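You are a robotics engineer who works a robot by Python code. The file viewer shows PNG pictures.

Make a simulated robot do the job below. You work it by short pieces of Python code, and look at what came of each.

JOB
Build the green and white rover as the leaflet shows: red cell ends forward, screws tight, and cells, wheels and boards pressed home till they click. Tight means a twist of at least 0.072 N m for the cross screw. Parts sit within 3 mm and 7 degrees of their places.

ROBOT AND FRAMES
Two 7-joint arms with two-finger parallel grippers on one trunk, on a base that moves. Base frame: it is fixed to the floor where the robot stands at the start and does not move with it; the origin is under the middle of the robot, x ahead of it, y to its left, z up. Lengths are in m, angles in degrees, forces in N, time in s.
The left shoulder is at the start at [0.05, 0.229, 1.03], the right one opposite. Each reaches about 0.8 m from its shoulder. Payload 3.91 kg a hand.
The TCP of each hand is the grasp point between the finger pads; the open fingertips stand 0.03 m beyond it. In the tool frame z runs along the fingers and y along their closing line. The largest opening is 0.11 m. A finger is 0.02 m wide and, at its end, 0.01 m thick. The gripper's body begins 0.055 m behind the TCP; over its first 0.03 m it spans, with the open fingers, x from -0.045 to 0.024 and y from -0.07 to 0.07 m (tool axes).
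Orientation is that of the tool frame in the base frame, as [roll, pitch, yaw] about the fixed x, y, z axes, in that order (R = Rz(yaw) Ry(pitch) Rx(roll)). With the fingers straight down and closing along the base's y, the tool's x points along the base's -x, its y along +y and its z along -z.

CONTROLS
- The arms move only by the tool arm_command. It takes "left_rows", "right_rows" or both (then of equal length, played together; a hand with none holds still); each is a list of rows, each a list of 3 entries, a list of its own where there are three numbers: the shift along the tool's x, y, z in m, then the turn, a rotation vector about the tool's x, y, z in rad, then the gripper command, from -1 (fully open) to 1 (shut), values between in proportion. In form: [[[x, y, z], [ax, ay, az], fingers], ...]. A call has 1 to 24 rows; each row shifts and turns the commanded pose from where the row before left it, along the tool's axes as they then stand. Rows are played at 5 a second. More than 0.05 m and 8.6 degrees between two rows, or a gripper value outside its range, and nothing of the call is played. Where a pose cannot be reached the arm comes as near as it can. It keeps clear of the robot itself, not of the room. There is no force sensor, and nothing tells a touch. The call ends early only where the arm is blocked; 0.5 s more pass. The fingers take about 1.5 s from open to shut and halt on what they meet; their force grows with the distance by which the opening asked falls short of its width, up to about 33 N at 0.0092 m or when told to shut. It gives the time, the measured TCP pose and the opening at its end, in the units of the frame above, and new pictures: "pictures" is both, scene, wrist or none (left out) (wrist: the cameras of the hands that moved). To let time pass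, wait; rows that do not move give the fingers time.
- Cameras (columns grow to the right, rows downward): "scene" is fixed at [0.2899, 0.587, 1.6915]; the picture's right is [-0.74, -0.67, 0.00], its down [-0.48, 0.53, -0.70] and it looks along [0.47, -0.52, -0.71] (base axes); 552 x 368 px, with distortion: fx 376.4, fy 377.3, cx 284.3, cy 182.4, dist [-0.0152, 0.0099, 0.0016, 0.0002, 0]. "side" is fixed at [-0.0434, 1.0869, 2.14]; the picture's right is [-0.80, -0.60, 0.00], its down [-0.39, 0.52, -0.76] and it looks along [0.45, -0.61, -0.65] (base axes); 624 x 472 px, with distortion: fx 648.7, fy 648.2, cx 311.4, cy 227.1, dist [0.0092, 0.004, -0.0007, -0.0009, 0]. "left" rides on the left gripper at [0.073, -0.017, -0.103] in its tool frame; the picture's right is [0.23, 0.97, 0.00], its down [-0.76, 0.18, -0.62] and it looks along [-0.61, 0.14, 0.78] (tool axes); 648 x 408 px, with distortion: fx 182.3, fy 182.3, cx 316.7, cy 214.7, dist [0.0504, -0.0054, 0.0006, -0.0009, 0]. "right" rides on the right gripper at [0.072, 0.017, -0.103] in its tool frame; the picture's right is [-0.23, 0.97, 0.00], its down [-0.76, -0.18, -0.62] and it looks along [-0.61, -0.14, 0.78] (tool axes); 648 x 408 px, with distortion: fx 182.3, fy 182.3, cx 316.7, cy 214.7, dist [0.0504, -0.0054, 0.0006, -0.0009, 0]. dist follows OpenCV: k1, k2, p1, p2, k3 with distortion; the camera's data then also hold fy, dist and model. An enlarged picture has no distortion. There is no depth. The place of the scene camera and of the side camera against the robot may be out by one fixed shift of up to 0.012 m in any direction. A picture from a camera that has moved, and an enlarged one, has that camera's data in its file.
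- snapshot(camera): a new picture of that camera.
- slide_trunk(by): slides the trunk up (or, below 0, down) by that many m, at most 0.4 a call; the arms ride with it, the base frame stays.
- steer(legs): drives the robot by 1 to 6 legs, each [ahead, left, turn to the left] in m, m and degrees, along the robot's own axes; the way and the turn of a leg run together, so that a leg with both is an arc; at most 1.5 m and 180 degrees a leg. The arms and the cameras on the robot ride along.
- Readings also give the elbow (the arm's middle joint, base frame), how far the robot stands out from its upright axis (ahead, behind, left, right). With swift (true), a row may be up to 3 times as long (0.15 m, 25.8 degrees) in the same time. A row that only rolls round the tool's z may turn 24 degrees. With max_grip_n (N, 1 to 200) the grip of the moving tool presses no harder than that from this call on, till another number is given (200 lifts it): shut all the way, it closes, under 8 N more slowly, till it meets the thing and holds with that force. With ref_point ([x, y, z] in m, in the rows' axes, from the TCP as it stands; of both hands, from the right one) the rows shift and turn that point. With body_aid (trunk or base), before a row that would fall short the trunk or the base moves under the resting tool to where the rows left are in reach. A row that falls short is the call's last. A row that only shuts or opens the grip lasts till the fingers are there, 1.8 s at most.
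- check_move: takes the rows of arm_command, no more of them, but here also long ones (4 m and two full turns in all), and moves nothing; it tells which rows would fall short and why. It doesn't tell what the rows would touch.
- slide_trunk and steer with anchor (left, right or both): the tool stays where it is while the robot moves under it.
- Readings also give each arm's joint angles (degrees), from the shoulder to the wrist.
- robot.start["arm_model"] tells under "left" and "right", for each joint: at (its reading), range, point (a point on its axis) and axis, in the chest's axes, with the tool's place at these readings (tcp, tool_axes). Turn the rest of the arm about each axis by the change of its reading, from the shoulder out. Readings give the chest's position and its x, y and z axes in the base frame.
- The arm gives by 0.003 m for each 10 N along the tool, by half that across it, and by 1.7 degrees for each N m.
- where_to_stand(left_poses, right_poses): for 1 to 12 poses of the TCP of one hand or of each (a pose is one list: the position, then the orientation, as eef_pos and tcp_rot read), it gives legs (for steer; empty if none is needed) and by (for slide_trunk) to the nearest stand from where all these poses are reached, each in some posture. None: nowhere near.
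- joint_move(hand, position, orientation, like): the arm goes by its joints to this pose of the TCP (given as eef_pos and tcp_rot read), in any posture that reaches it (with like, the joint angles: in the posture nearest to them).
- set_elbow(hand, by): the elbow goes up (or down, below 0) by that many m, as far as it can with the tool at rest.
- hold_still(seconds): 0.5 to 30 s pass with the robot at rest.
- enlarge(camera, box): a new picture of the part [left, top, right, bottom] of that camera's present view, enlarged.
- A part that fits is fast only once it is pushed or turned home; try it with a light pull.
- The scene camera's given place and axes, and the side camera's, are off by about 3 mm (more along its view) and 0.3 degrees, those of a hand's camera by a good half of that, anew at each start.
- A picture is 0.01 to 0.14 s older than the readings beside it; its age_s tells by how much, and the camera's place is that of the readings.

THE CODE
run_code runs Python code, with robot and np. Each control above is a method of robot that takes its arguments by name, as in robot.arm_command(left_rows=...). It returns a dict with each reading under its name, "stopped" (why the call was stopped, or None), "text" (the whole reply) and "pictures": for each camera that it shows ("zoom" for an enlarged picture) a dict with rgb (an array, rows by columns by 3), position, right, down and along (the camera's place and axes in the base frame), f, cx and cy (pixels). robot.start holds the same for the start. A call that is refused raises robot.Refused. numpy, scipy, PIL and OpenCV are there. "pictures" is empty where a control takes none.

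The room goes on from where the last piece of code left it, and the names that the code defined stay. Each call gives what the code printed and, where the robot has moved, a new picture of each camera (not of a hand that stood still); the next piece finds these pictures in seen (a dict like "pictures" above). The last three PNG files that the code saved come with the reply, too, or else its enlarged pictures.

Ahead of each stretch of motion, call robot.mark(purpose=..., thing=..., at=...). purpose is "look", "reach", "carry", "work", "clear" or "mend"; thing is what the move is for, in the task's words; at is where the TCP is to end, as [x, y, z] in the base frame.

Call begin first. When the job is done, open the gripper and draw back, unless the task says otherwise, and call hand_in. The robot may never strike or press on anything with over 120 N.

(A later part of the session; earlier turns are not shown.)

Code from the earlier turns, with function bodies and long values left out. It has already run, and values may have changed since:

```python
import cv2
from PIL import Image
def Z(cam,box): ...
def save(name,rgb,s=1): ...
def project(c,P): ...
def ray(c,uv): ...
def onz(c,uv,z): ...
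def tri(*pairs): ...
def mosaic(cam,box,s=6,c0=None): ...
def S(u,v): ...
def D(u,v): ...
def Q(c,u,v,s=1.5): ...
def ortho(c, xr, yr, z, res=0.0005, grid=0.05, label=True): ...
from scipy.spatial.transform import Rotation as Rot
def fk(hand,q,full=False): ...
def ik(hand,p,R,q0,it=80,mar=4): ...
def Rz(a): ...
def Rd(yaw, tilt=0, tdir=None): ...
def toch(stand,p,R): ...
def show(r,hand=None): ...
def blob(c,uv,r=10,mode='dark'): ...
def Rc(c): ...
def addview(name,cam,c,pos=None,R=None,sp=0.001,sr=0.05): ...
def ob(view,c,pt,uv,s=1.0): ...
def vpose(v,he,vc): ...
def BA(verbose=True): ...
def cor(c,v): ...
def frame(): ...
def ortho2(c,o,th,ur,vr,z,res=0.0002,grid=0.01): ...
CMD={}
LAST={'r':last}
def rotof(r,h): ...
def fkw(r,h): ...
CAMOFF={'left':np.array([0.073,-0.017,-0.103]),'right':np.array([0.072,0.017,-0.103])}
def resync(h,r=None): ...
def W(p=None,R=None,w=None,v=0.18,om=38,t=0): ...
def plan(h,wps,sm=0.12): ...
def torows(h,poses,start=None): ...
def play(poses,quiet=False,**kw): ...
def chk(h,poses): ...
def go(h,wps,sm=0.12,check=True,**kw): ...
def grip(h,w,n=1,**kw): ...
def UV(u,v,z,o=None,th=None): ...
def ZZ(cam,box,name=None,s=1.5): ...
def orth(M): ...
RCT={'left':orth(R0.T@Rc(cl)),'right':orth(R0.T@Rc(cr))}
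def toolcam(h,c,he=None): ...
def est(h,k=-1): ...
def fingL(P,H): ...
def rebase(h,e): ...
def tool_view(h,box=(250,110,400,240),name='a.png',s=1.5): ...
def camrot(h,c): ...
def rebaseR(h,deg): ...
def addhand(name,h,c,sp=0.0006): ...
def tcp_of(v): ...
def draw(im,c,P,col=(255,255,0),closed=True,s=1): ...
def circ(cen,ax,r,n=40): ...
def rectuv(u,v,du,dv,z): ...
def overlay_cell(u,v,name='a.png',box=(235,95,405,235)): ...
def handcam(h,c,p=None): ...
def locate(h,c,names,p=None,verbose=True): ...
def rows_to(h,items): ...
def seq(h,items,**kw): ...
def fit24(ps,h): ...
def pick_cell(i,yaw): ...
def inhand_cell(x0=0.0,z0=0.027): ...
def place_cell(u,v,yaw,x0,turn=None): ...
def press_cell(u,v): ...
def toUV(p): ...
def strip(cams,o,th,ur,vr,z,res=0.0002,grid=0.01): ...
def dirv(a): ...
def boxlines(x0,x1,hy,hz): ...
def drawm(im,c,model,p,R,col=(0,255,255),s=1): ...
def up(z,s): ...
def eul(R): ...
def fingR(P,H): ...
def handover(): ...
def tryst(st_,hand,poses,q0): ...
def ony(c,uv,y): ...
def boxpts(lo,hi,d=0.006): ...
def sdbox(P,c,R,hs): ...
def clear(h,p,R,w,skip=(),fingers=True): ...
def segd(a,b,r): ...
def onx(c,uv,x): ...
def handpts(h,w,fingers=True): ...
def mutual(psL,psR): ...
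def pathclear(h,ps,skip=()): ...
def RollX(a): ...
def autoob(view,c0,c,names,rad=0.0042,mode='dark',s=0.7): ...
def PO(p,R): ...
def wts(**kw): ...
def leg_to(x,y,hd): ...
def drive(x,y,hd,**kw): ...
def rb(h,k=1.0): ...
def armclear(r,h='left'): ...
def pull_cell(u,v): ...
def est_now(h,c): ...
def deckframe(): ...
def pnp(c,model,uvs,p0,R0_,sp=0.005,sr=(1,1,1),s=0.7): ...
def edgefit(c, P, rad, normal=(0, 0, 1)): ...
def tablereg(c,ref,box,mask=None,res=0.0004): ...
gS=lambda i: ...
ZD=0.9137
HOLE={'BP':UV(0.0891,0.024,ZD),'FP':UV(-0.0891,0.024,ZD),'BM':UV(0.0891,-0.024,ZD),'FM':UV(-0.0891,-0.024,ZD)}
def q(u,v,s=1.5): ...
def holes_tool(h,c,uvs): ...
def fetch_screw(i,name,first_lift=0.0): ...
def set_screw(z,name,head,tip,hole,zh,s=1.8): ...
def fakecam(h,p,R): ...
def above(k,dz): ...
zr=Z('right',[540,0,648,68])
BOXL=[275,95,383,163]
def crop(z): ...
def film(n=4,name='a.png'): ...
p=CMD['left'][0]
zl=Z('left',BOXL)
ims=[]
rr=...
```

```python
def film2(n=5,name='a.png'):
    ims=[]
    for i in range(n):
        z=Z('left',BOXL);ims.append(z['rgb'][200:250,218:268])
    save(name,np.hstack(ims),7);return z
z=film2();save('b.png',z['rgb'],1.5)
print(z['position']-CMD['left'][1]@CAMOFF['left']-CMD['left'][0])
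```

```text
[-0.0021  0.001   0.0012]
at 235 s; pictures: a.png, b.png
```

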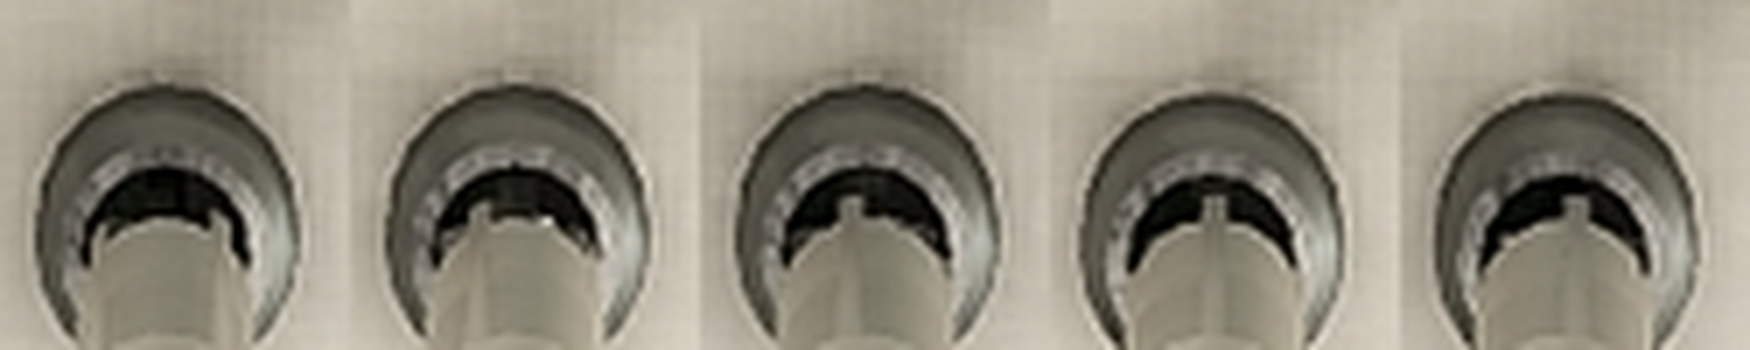

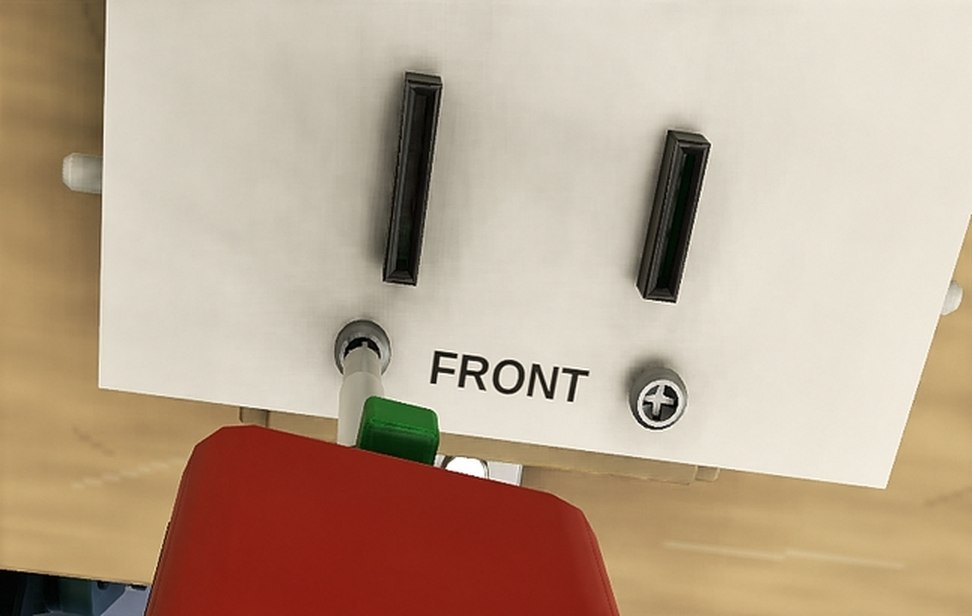

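```python
print(z['cx'],z['cy'],z['f'],zl['cx'],zl['cy'],zl['f'])
z=film2(6);print(z['cx'],z['cy'],z['position']-CMD['left'][1]@CAMOFF['left']-CMD['left'][0])
s1=robot.snapshot(camera='left');c1=s1['pictures']['left'];c0=LAST['r']['pictures']['left']
save('b.png',np.hstack([c0['rgb'][90:270,230:400],c1['rgb'][90:270,230:400]]),4)
save('c.png',z['rgb'],1.5)
print(s1.keys())
```

```text
250.5 715.3 1102.6 250.5 715.3 1102.6
250.5 715.3 [-0.0025  0.0005  0.002 ]
dict_keys(['stopped', 'text', 'taken', 'pictures'])
at 237 s; pictures: b.png, c.png
```

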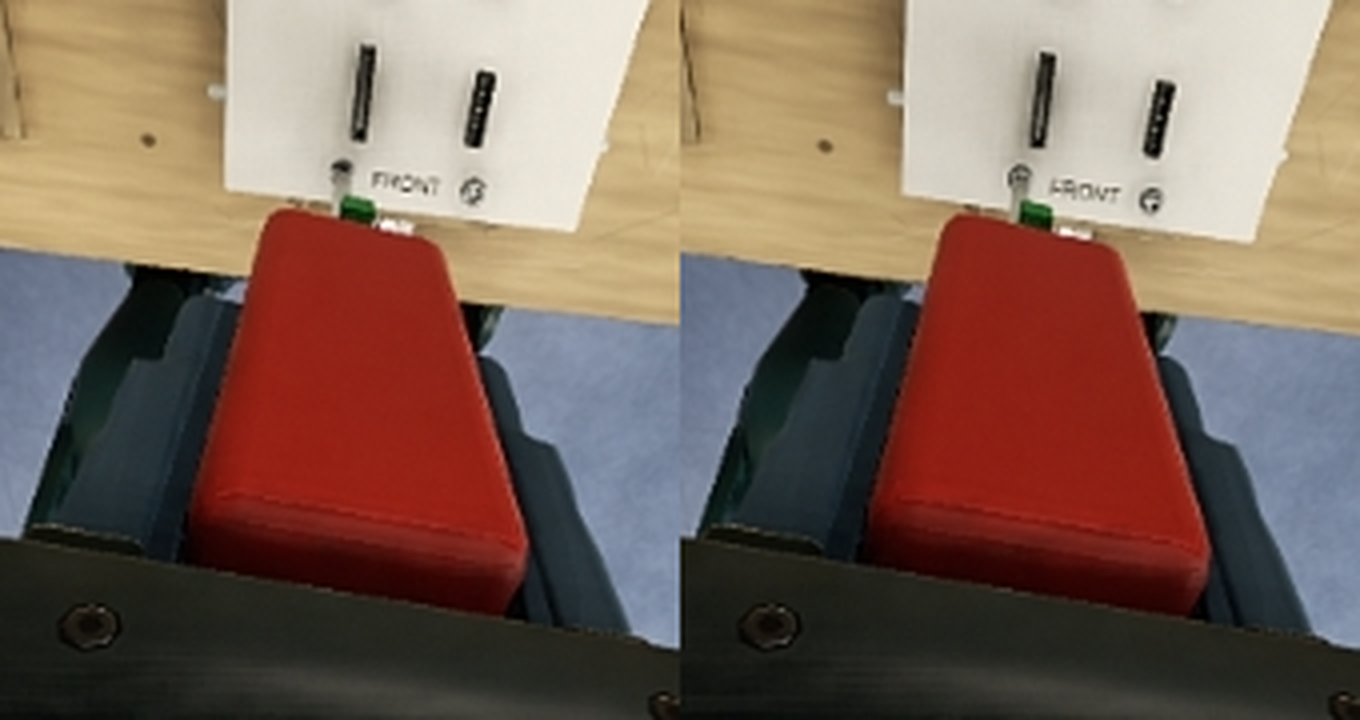

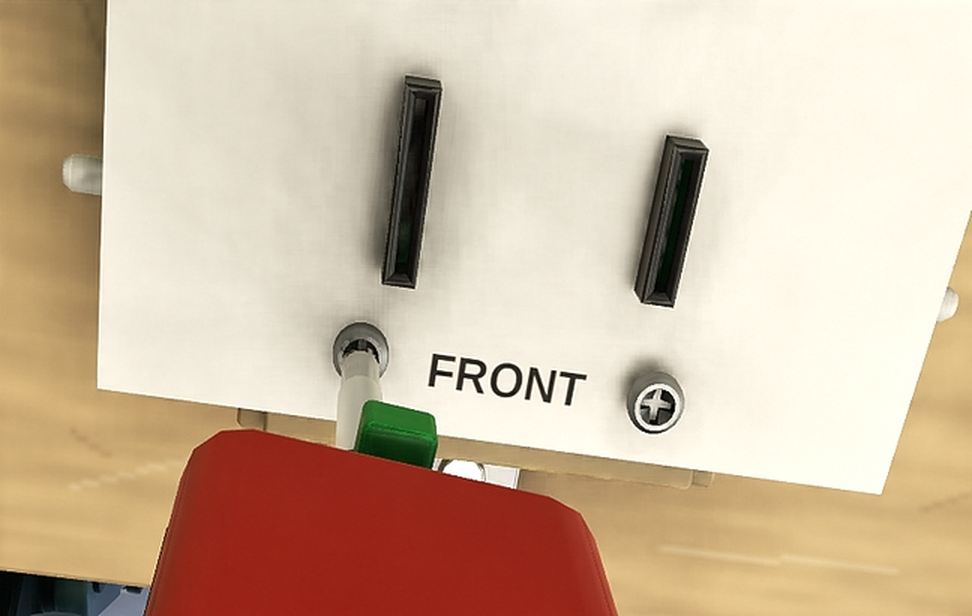

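```python
im=np.array(Image.open('a.png'));save('d.png',np.vstack([im[:,:1050],im[:,1050:]]),1.5)
```

```text
at 237 s; pictures: d.png
```

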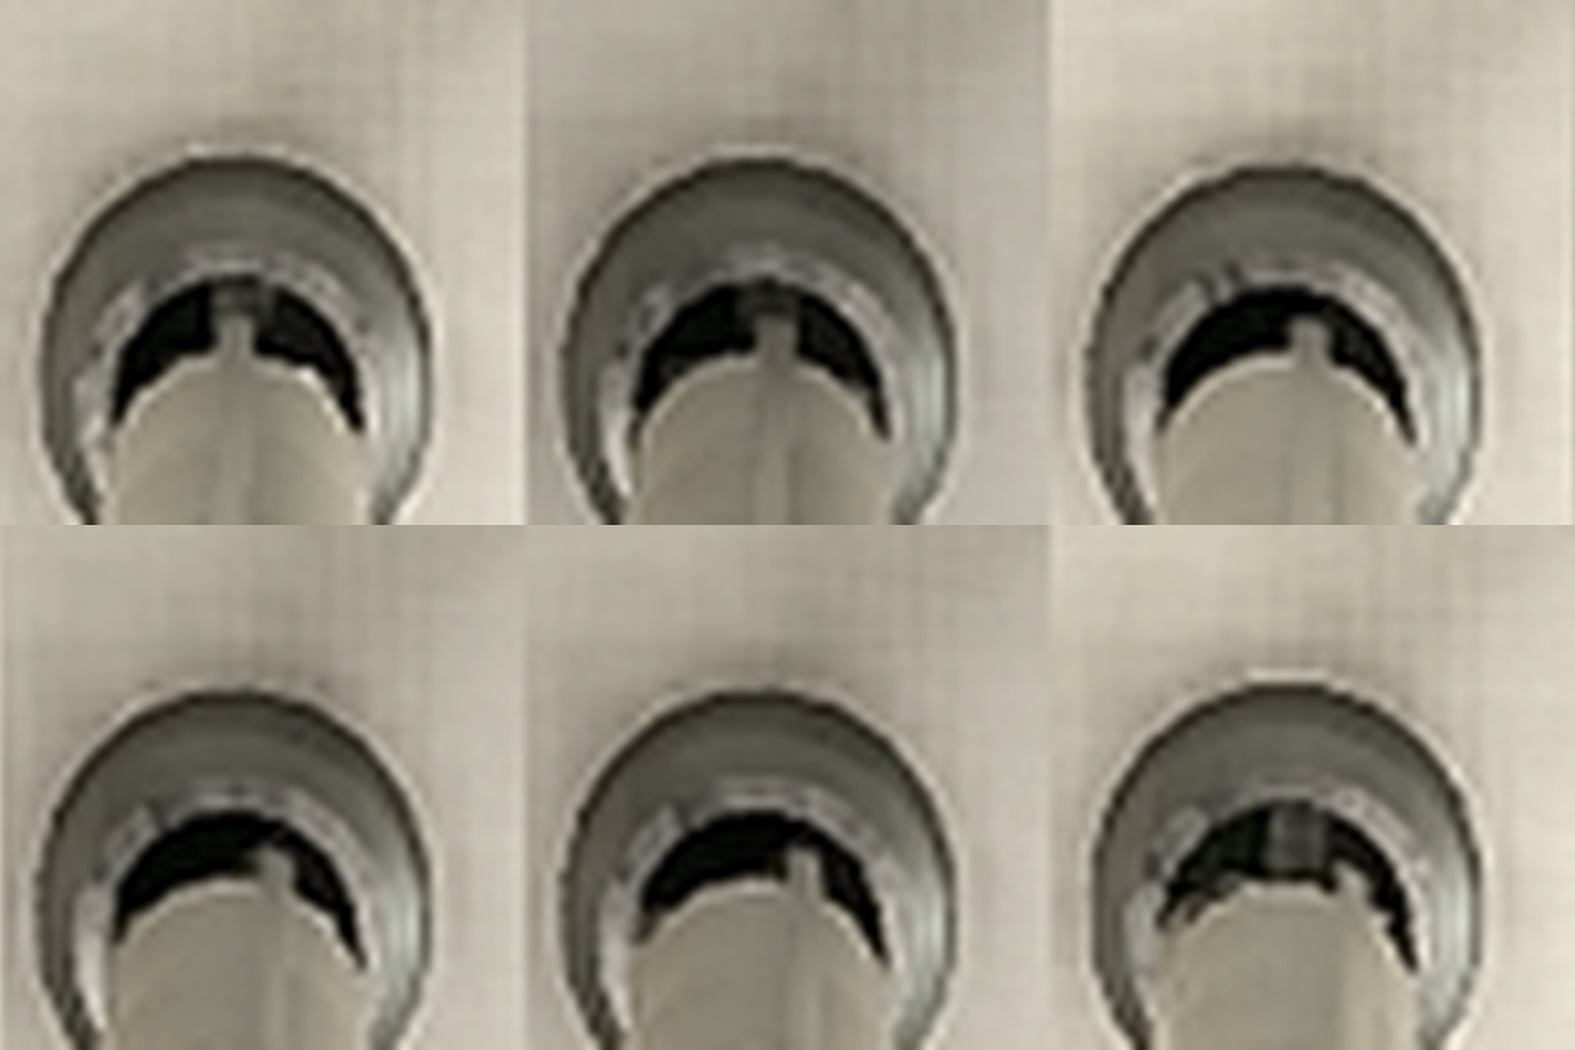

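```python
cc=handcam('right',zr);h0=onz(cc,q(546,329,1.5),ZD);print(h0,HOLE['FM'])
im=up(zr,2.0)
for dz,rad,col in[(0,0.0031,(0,255,0)),(0.0045,0.0046,(255,0,0)),(0.007,0.0046,(255,255,0)),(0.0085,0.0036,(0,255,255))]:
    pts=project(cc,circ(h0+[0,0,dz],[0,0,1],rad))*2+0.5
    cv2.polylines(im,[np.round(pts*16).astype(np.int32)],True,col,1,cv2.LINE_AA,4)
save('e.png',im[300:700,560:1040],2.5)
# left camera: register on the deck's front corners and FRONT text
def deckreg(a,b):
    ga,gb=[cv2.GaussianBlur(x['rgb'].astype(np.float32).mean(2),(0,0),1) for x in(a,b)]
    m=np.zeros(ga.shape,np.uint8);m[222:275,285:402]=1;m[100:262,60:110]=1;m[230:325,560:610]=1
    H=np.array([[1,0,0],[0,1,4.]],np.float32)
    cc_,H=cv2.findTransformECC(ga,gb,H,cv2.MOTION_AFFINE,(3,200,1e-6),m,1);return H,cc_
H,c_=deckreg(zl,z);print(H,c_)
wb=cv2.warpAffine(z['rgb'],H,z['rgb'].shape[1::-1],flags=cv2.INTER_CUBIC|cv2.WARP_INVERSE_MAP)
save('f.png',np.hstack([zl['rgb'][170:290,210:330],wb[170:290,210:330]]),6)
```

```text
[ 0.6601 -0.2316  0.9137] [ 0.6614 -0.2333  0.9137]
[[ 0.9994 -0.0071 -1.1668]
 [ 0.0112  0.9977  7.3042]] 0.9963072062648183
at 237 s; pictures: e.png, f.png
```

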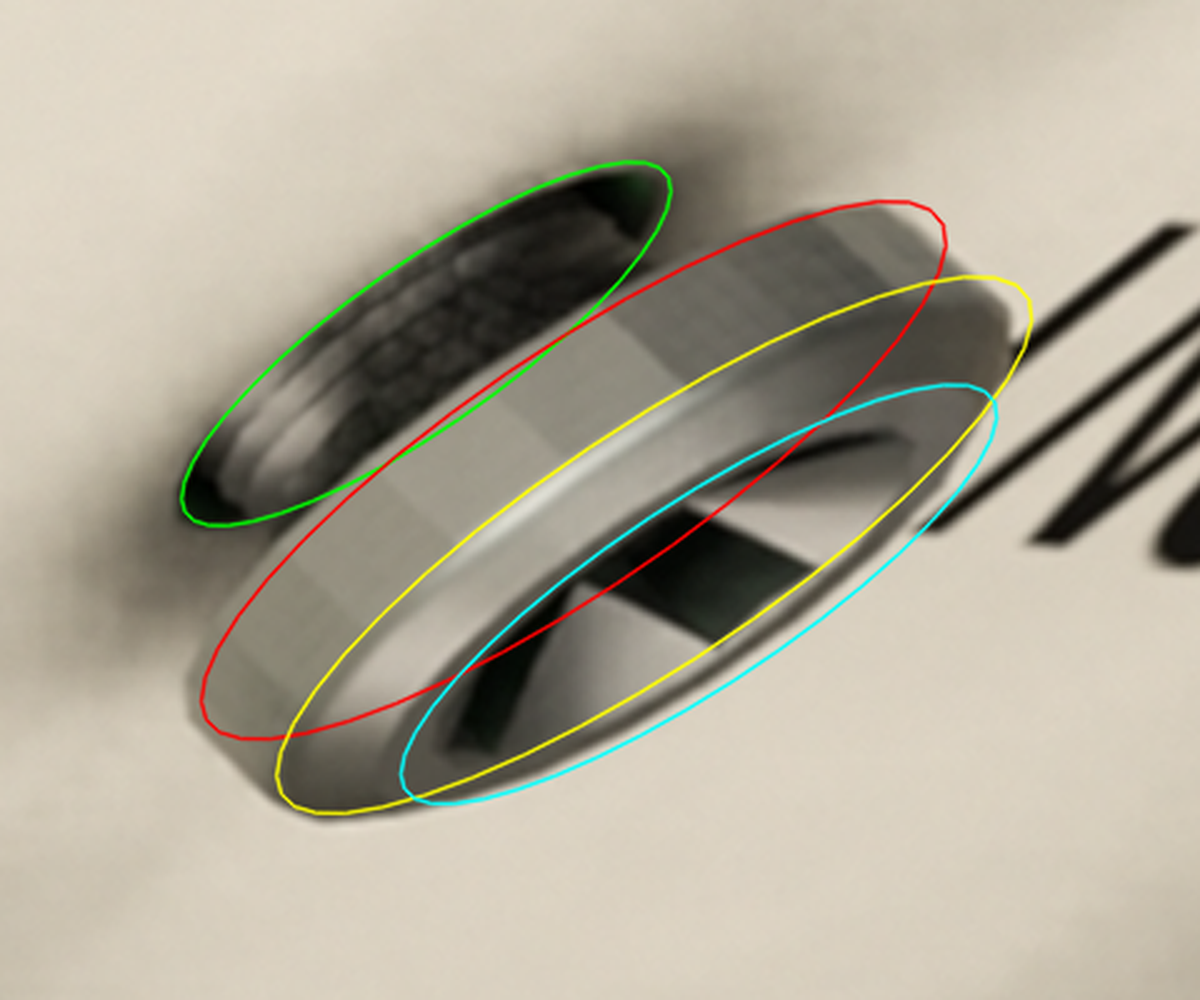

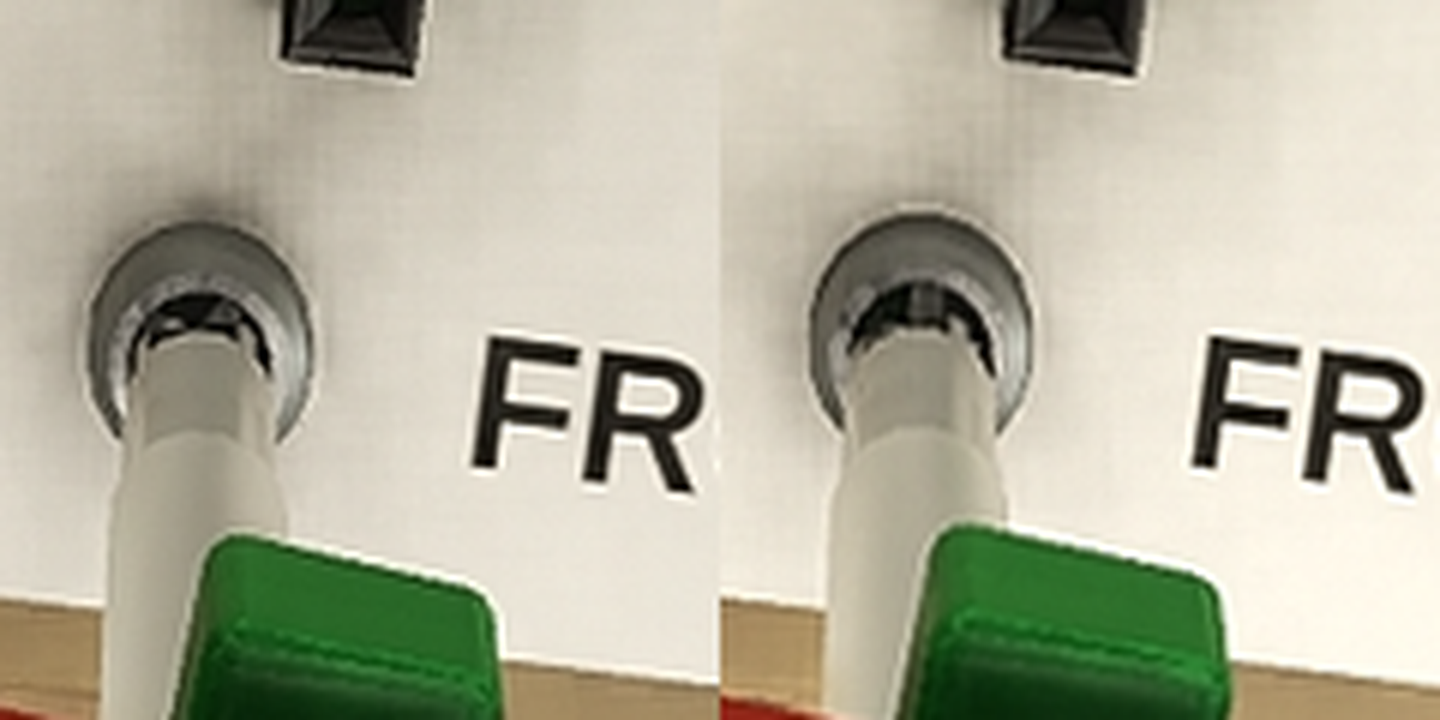

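```python
def roll(c,h='left'): return np.degrees(Rot.from_matrix(orth(Rc(c)@RCT[h].T)@CMD[h][1].T).as_rotvec()).round(2)
print(roll(zl),roll(z),roll(c1))
z230,z237=zl,z
p=CMD['left'][0]
r=go('left',[W(p+[0,0,-0.0045],v=0.008)],sm=0.0,check=False)
zs_=[Z('left',BOXL) for i in range(6)]
im=np.hstack([x['rgb'][205:255,216:266] for x in zs_]);save('a.png',np.vstack([im[:,:150],im[:,150:]]),10)
for x in zs_:
    H,c_=deckreg(z230,x);print(roll(x),((x['position']-CMD['left'][1]@CAMOFF['left']-CMD['left'][0])*1e3).round(1),H.round(4).tolist())
save('b.png',zs_[-1]['rgb'],1.5)
```

```text
[ 0.12 -0.02 -0.36] [ 0.05 -0.59 -0.18] [ 0.03 -0.58 -0.1 ]
l n=3 t=240 cmd [ 0.6582 -0.1866  1.0864] err [-1.   1.3  4.5] [-0.5  3.   3.8] [-2.8  1.4  4.8] rot [-0.  -0.6  0. ] w=41.7 [105, 21, -91, 117, -76, 88, 96]
[ 0.1  -0.46  0.11] [-2.2  2.4  5.1] [[1.0049999952316284, -0.004000000189989805, -3.025099992752075], [0.006500000134110451, 1.0032000541687012, 12.049099922180176]]
[ 0.1  -0.47  0.27] [-2.3  2.6  5.2] [[1.0051000118255615, -0.004699999932199717, -2.89520001411438], [0.0071000000461936, 1.0017000436782837, 12.225500106811523]]
[ 0.11 -0.61  0.15] [-2.2  1.   4.7] [[1.0047999620437622, -0.007000000216066837, -2.2769999504089355], [0.010300000198185444, 1.0015000104904175, 11.536999702453613]]
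[ 0.05 -0.51 -0.09] [-1.7  0.8  6.8] [[1.0032000541687012, -0.011099999770522118, -0.6895999908447266], [0.01360000018030405, 1.0024000406265259, 10.166899681091309]]
[ 0.06 -0.51 -0.17] [-1.7  0.7  6.8] [[1.0020999908447266, -0.00800000037997961, -1.4005000591278076], [0.01209999993443489, 1.0002000331878662, 10.56779956817627]]
[ 0.1  -0.61 -0.29] [-1.9  1.2  4.7] [[1.0024000406265259, -0.005400000140070915, -2.0803000926971436], [0.007300000172108412, 0.9958999752998352, 12.85260009765625]]
at 241 s; pictures: scene, left, side, a.png, b.png
```

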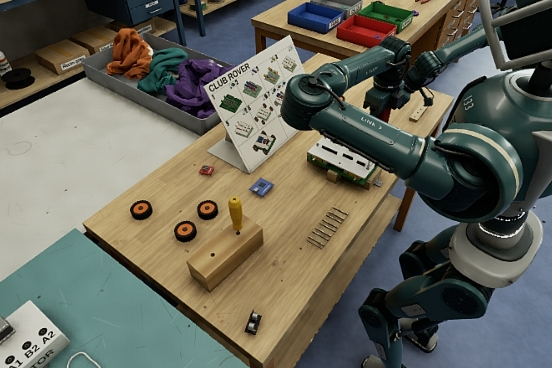

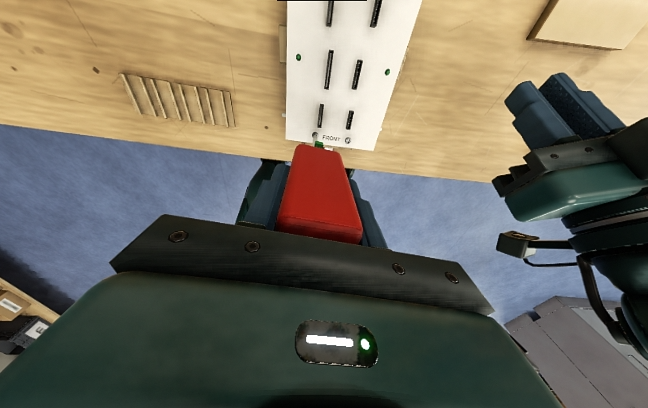

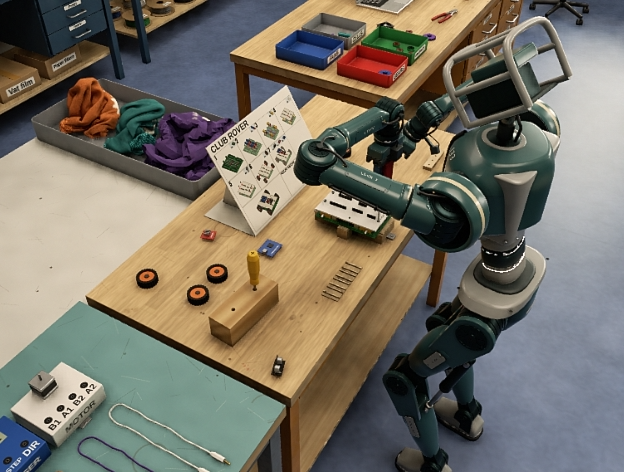

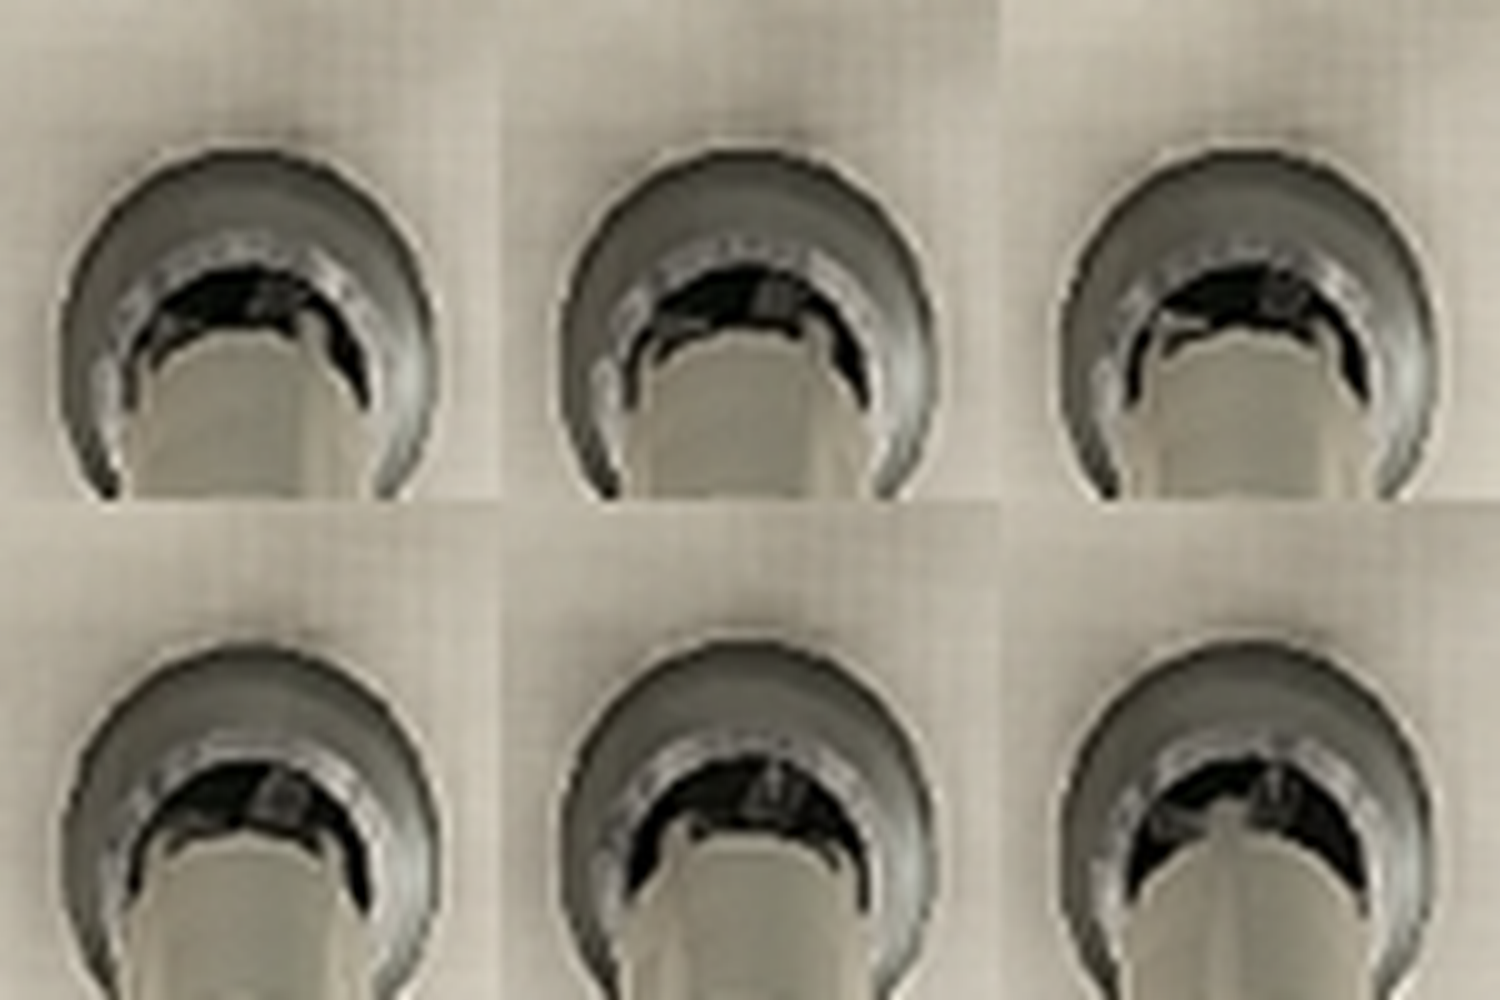

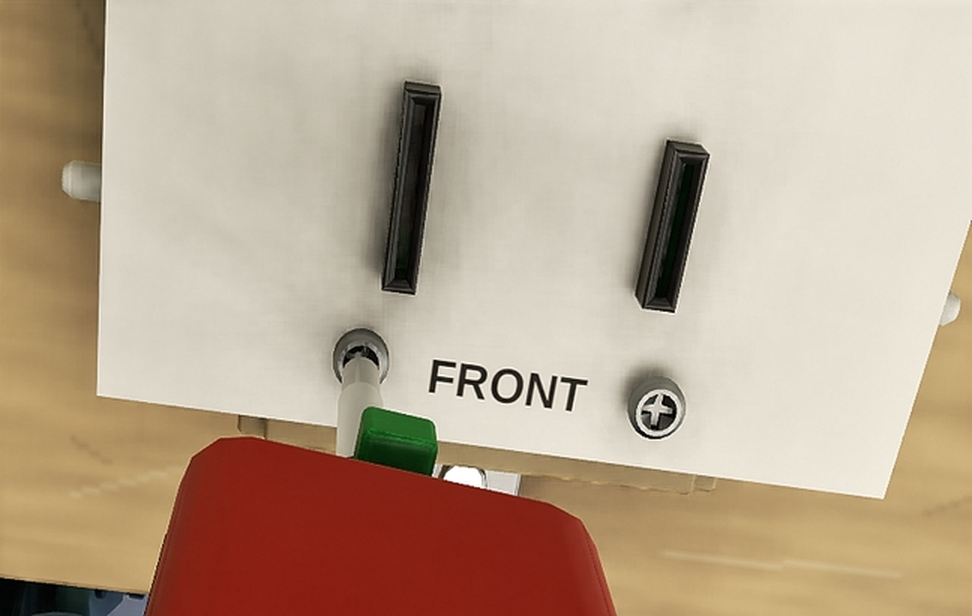

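```python
p=CMD['left'][0];tgt=above('FM',0.006)+[0.002,-0.001,0]
robot.mark(purpose='carry',thing='screwdriver to the front right screw',at=tgt.tolist())
r=go('left',[W([p[0],p[1],1.110],v=0.06),W([tgt[0],tgt[1],1.110],v=0.08),W(tgt,v=0.03)],sm=0.08,check=False)
zl=Z('left',BOXL);save('a.png',zl['rgb'],1.5);save('b.png',zl['rgb'][180:300,190:290],8)
zr=Z('right',[540,0,648,68]);save('c.png',zr['rgb'],1.5)
```

```text
l n=7 t=242 cmd [ 0.6644 -0.2343  1.1064] err [-1.2  1.2 -1.6] [-2.2  2.6 -1.7] [-3.1 -0.1 -1.6] rot [-0.  -0.2 -0.3] w=41.7 [106, 12, -89, 108, -74, 89, 96]
at 242 s; pictures: scene, left, side, a.png, b.png, c.png
```

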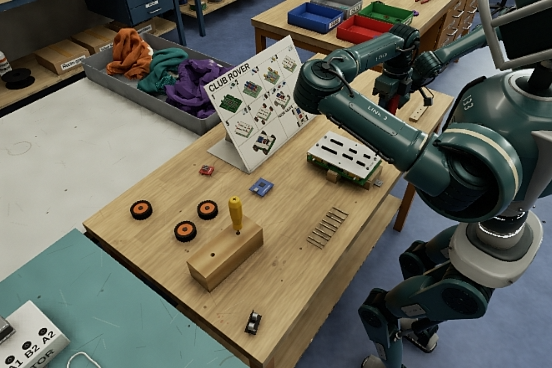

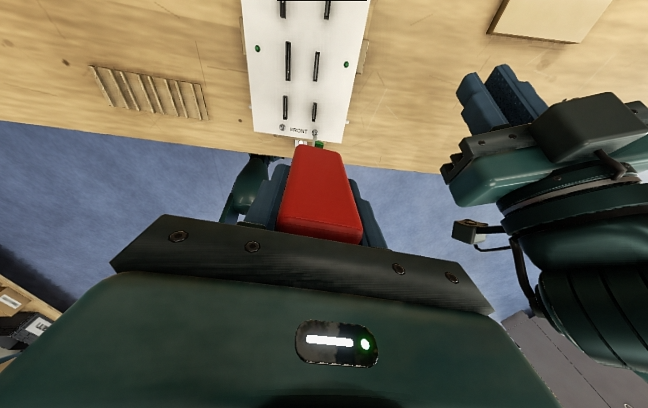

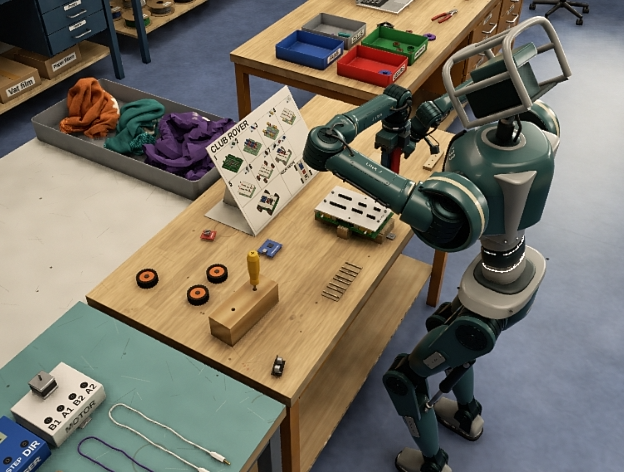

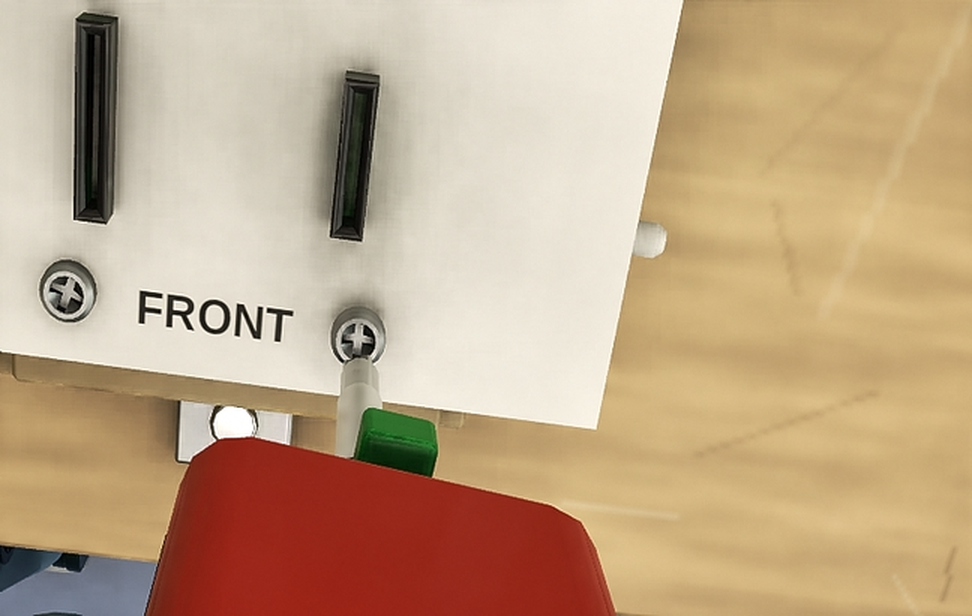

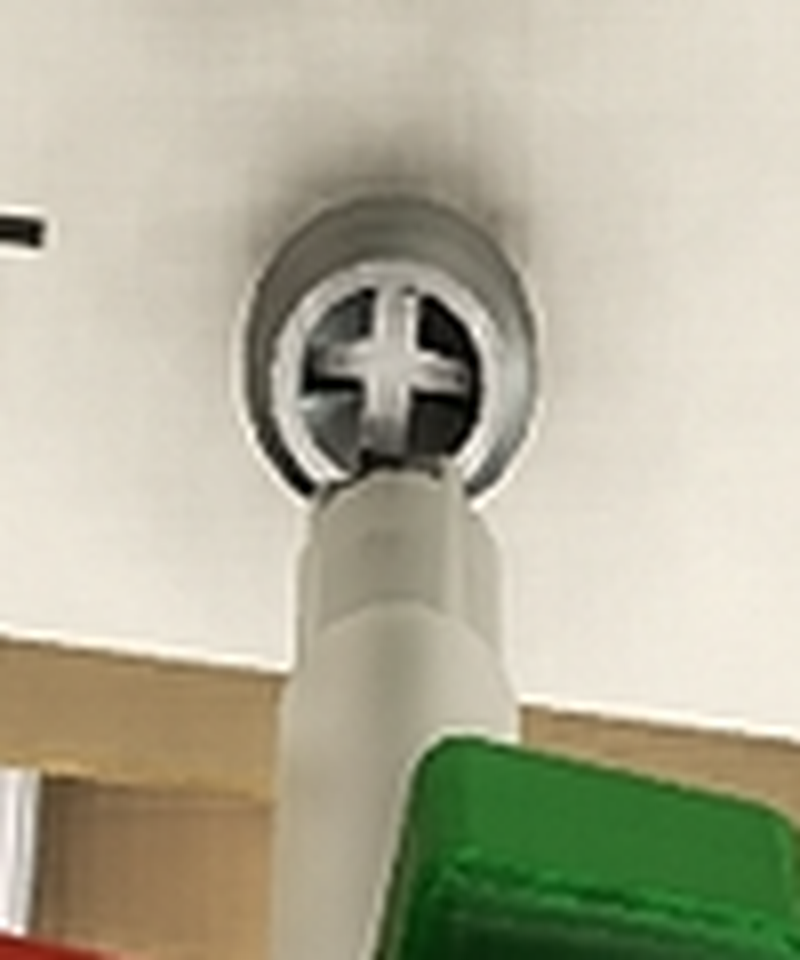

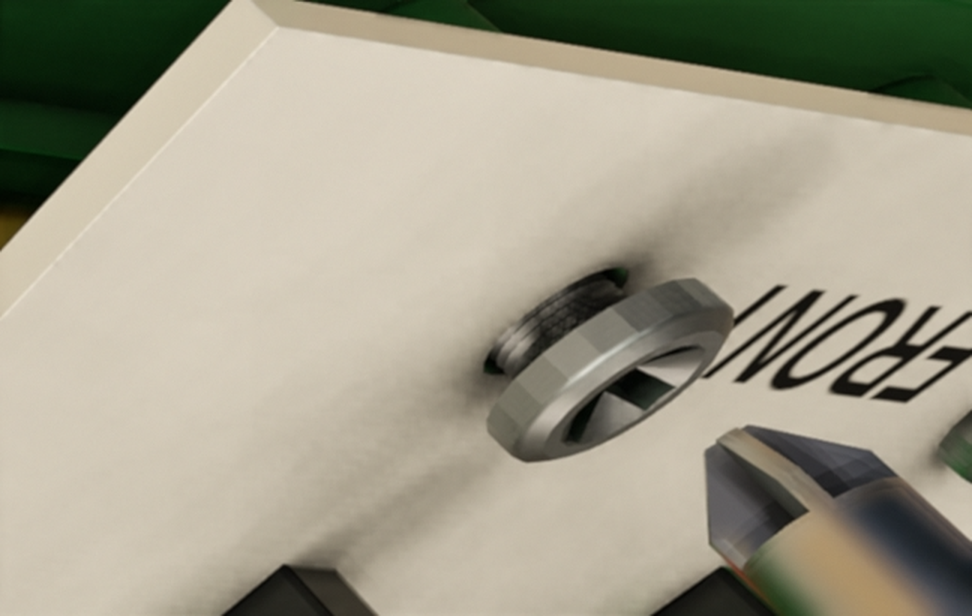

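```python
tc=toolcam('left',zl);pe=est('left')[0];print(pe)
zt=pe[2]-(ZD+0.0083);hd=onz(tc,q(357.8,343.8,1.5),zt);print('head',hd*1e3)
en=onz(tc,q(361,361.5,1.5),0.0864+1+0.005-ZD-0.004);print('engaged head',en*1e3)
cc=handcam('right',zr);h0=onz(cc,q(556,320,1.5),ZD);top=onz(cc,q(633,394,1.5),ZD+0.0083)
lc=handcam('left',zl)
o,d=ray(cc,q(727,437,1.5))
# tip: where the right camera's ray meets the plane y = tip's y seen from the left
for zz_ in(0.012,0.013,0.014,0.015):print(zz_,((onz(cc,q(727,437,1.5),ZD+zz_)-top)*1e3).round(1))
print((top-h0)*1e3)
```

```text
[ 0.6622 -0.2331  1.1048]
head [ -2.0773  -0.849  182.7737]
engaged head [ -2.2421  -0.2248 173.7   ]
0.012 [-0.4  5.3  3.7]
0.013 [-0.7  3.5  4.7]
0.014 [-0.9  1.7  5.7]
0.015 [-1.1 -0.1  6.7]
[ 0.0162 -0.2253  8.3   ]
at 242 s; pictures: none, as the robot has not moved
```

```python
def drive_screw(name,head_tool,eng,nmax=22,right=None):
    p,R=CMD['left'];d=head_tool-eng;p1=p+R@[d[0],d[1],0];base=roll(Z('left',BOXL))[2];print('move',d*1e3,'base',base)
    robot.mark(purpose='work',thing='tighten the '+name+' screw',at=(p1+[0,0,-d[2]-0.0044]).tolist())
    go('left',[W(p1+[0,0,-0.003],v=0.012),W(p1+[0,0,-d[2]-0.0055],v=0.012),W(p1+[0,0,-d[2]-0.0098],t=2.9)],sm=0.06,check=False)
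    L=[];n=0
    for i in range(nmax):
        x=Z('left',BOXL);w=roll(x)[2]-base;e=(x['position']-R@CAMOFF['left']-CMD['left'][0])[2]*1e3
        L.append((x,round(w,2),round(e,1)));n=n+1 if w>0.25 else 0
        if n>=2: break
    print([l[1:] for l in L])
    ims=[l[0]['rgb'][212:262,216:266] for l in L][-12:];ims+=[ims[0]*0]*(12-len(ims))
    save('a.png',np.vstack([np.hstack(ims[:6]),np.hstack(ims[6:])]),6)
    return L,n>=2
def next_screw(k,name,off,dz=0.006):
    p=CMD['left'][0];tgt=above(k,dz)+off
    robot.mark(purpose='carry',thing='screwdriver to the '+name+' screw',at=tgt.tolist())
    go('left',[W([p[0],p[1],1.112],v=0.06),W([tgt[0],tgt[1],1.112],v=0.14),W(tgt,v=0.03)],sm=0.08,check=False)
    z=Z('left',BOXL);save('b.png',z['rgb'][180:300,190:290],8);return z
L2_,ok=drive_screw('front right',hd,en)
zr2=Z('right',[540,0,648,68]);save('c.png',zr2['rgb'],1.5)
if ok: zl=next_screw('BM','rear right',[0.002,-0.0005,-0.002])
```

```text
move [ 0.1648 -0.6242  9.0737] base -0.41
l n=22 t=247 cmd [ 0.6646 -0.2337  1.0876] err [-2.7  0.4  5.9] [-2.4  2.5  4. ] [-3.3  1.6  4.7] rot [ 0.1 -0.6 -0.2] w=41.7 [105, 12, -91, 109, -76, 88, 97]
[(np.float64(0.14), np.float64(4.5)), (np.float64(0.11), np.float64(3.4)), (np.float64(0.17), np.float64(3.4)), (np.float64(0.24), np.float64(3.4)), (np.float64(0.44), np.float64(3.2)), (np.float64(0.54), np.float64(3.3))]
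l n=11 t=250 cmd [ 0.8415 -0.2145  1.1044] err [-1.2  1.7 -2.2] [-1.8  0.7 -1.5] [-2.7  0.3 -2. ] rot [ 0.1 -0.3 -0.3] w=41.7 [102, 8, -92, 70, -79, 93, 63]
at 250 s; pictures: scene, left, side, a.png, c.png, b.png
```

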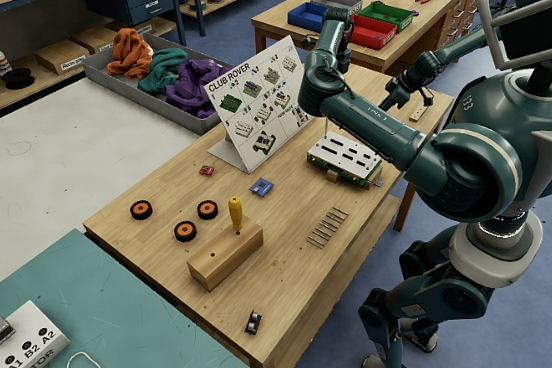

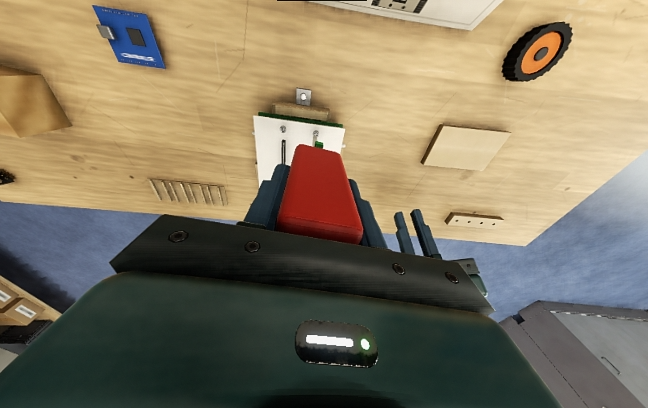

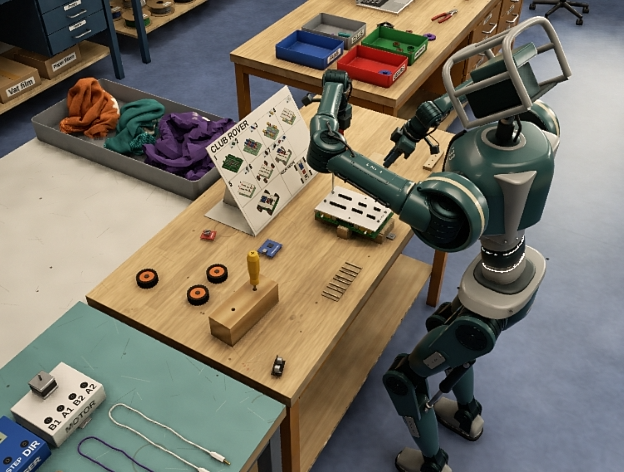

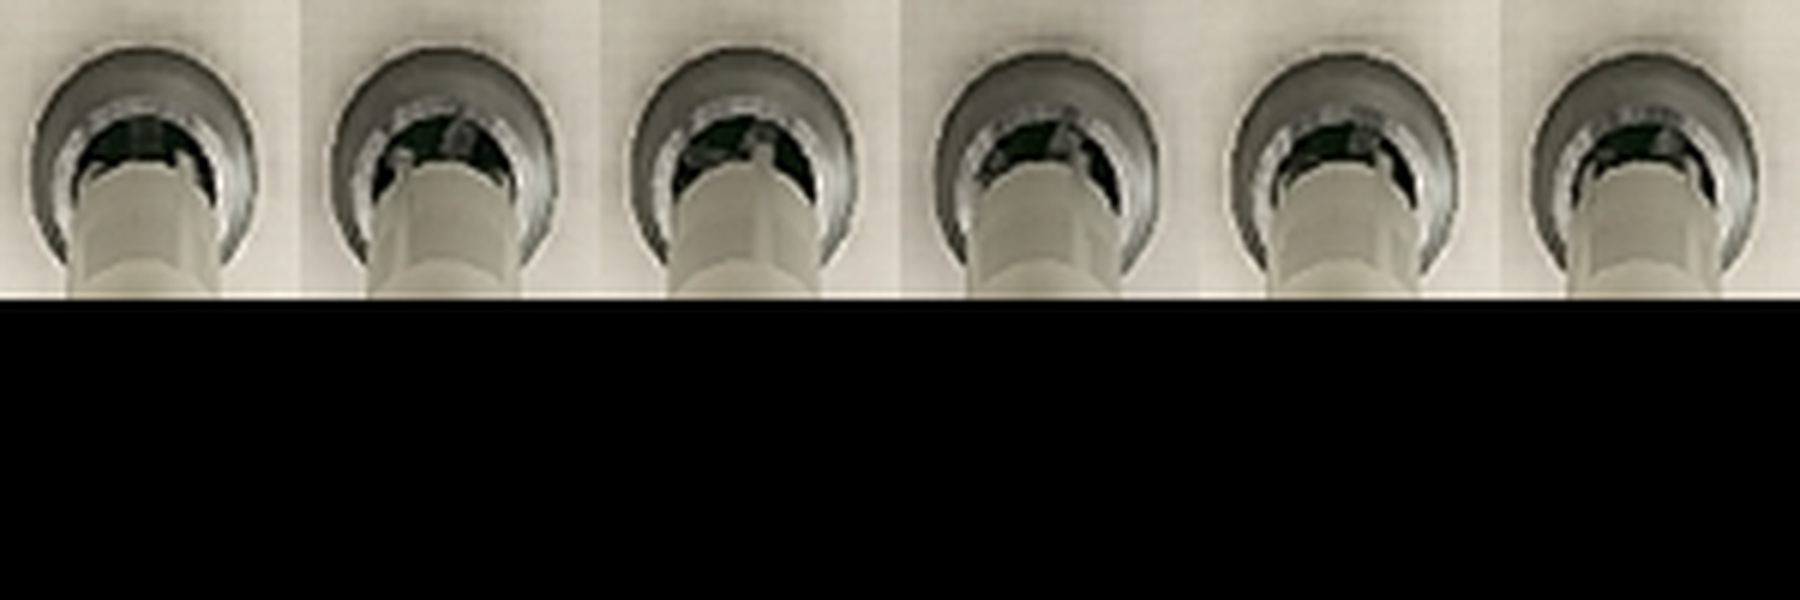

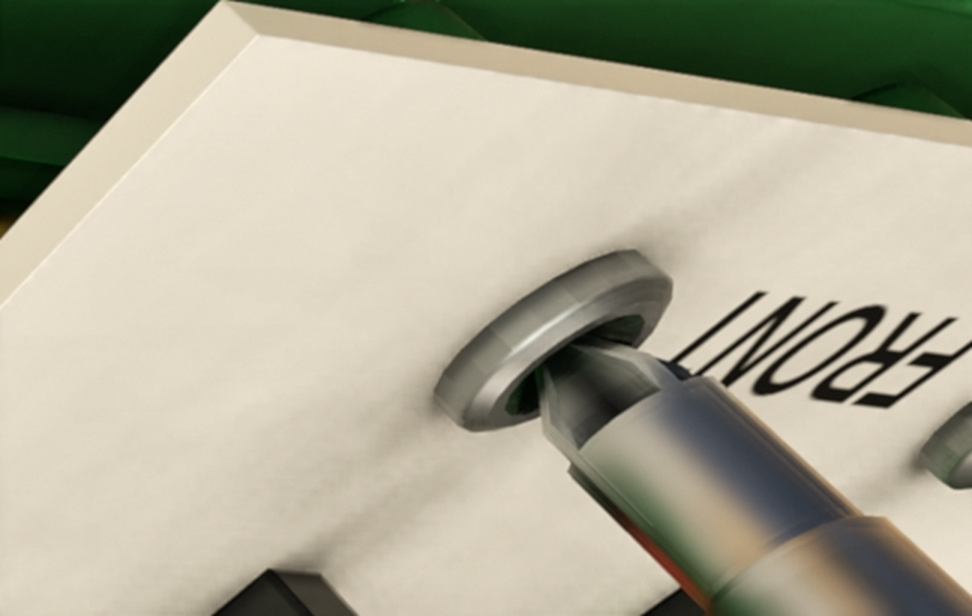

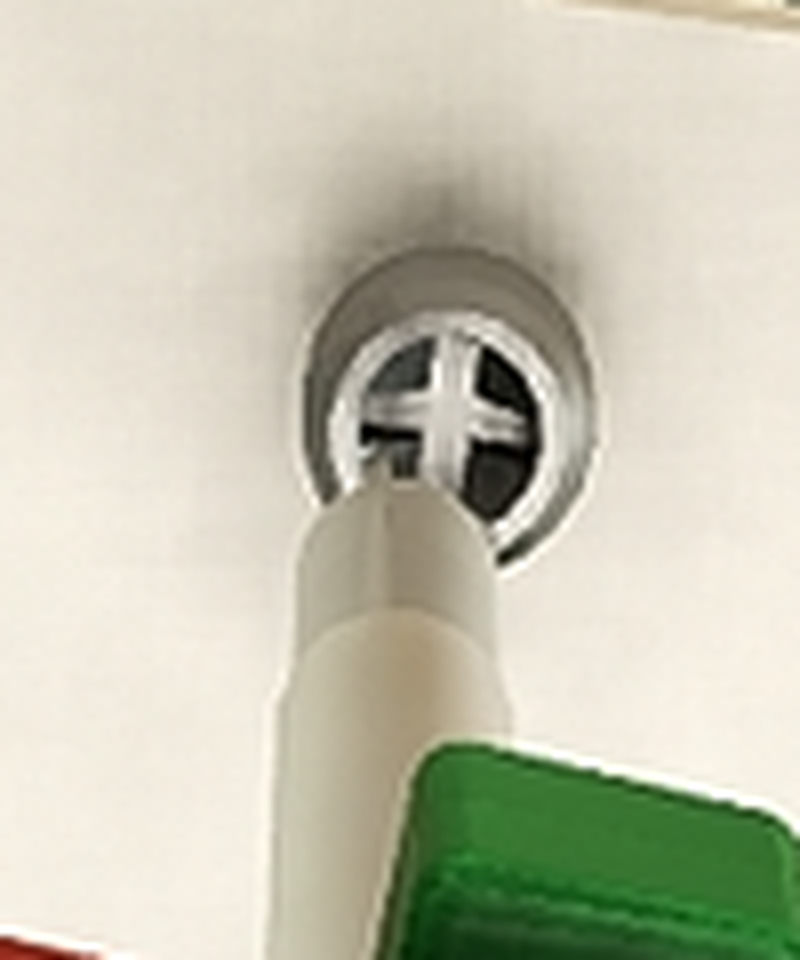

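```python
def offs(zl,head8,eng):
    tc=toolcam('left',zl);pe=est('left')[0];zt=pe[2]-(ZD+0.0083)
    hd=onz(tc,(190+head8[0]/8-0.5,180+head8[1]/8-0.5),zt);en=onz(tc,(eng[0]-0.5,eng[1]-0.5),0.1735);print(hd*1e3,en*1e3);return hd,en
hd,en=offs(zl,(445,440),(239.6,244.8))
L3_,ok=drive_screw('rear right',hd,en)
zr2=Z('right',[390,170,470,220]);save('c.png',zr2['rgb'],1.5)
if ok: zl=next_screw('BP','rear left',[0.003,-0.0005,-0.002])
```

```text
[ -2.3445   0.92   180.4932] [ -3.035   -0.3841 173.5   ]
move [0.6905 1.3041 6.9932] base -0.4
l n=21 t=254 cmd [ 0.8422 -0.2158  1.0876] err [-1.5  0.2  3.7] [-2.2  1.4  4.1] [-2.5 -1.4  4.6] rot [ 0.3 -0.2 -0.3] w=41.7 [101, 7, -93, 70, -80, 92, 63]
[(np.float64(0.07), np.float64(4.5)), (np.float64(0.06), np.float64(4.5)), (np.float64(0.06), np.float64(4.4)), (np.float64(0.06), np.float64(4.3)), (np.float64(0.06), np.float64(4.3)), (np.float64(0.06), np.float64(4.2)), (np.float64(0.06), np.float64(4.2)), (np.float64(0.06), np.float64(4.1)), (np.float64(0.06), np.float64(4.1)), (np.float64(0.09), np.float64(5.4)), (np.float64(0.08), np.float64(5.4)), (np.float64(0.08), np.float64(5.3)), (np.float64(0.08), np.float64(5.3)), (np.float64(0.08), np.float64(5.2)), (np.float64(0.08), np.float64(5.2)), (np.float64(0.08), np.float64(5.2)), (np.float64(0.08), np.float64(5.1)), (np.float64(0.08), np.float64(5.1)), (np.float64(0.08), np.float64(5.0)), (np.float64(0.08), np.float64(5.0)), (np.float64(0.08), np.float64(4.9)), (np.float64(0.08), np.float64(4.9))]
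at 256 s; pictures: scene, left, side, a.png, c.png
```

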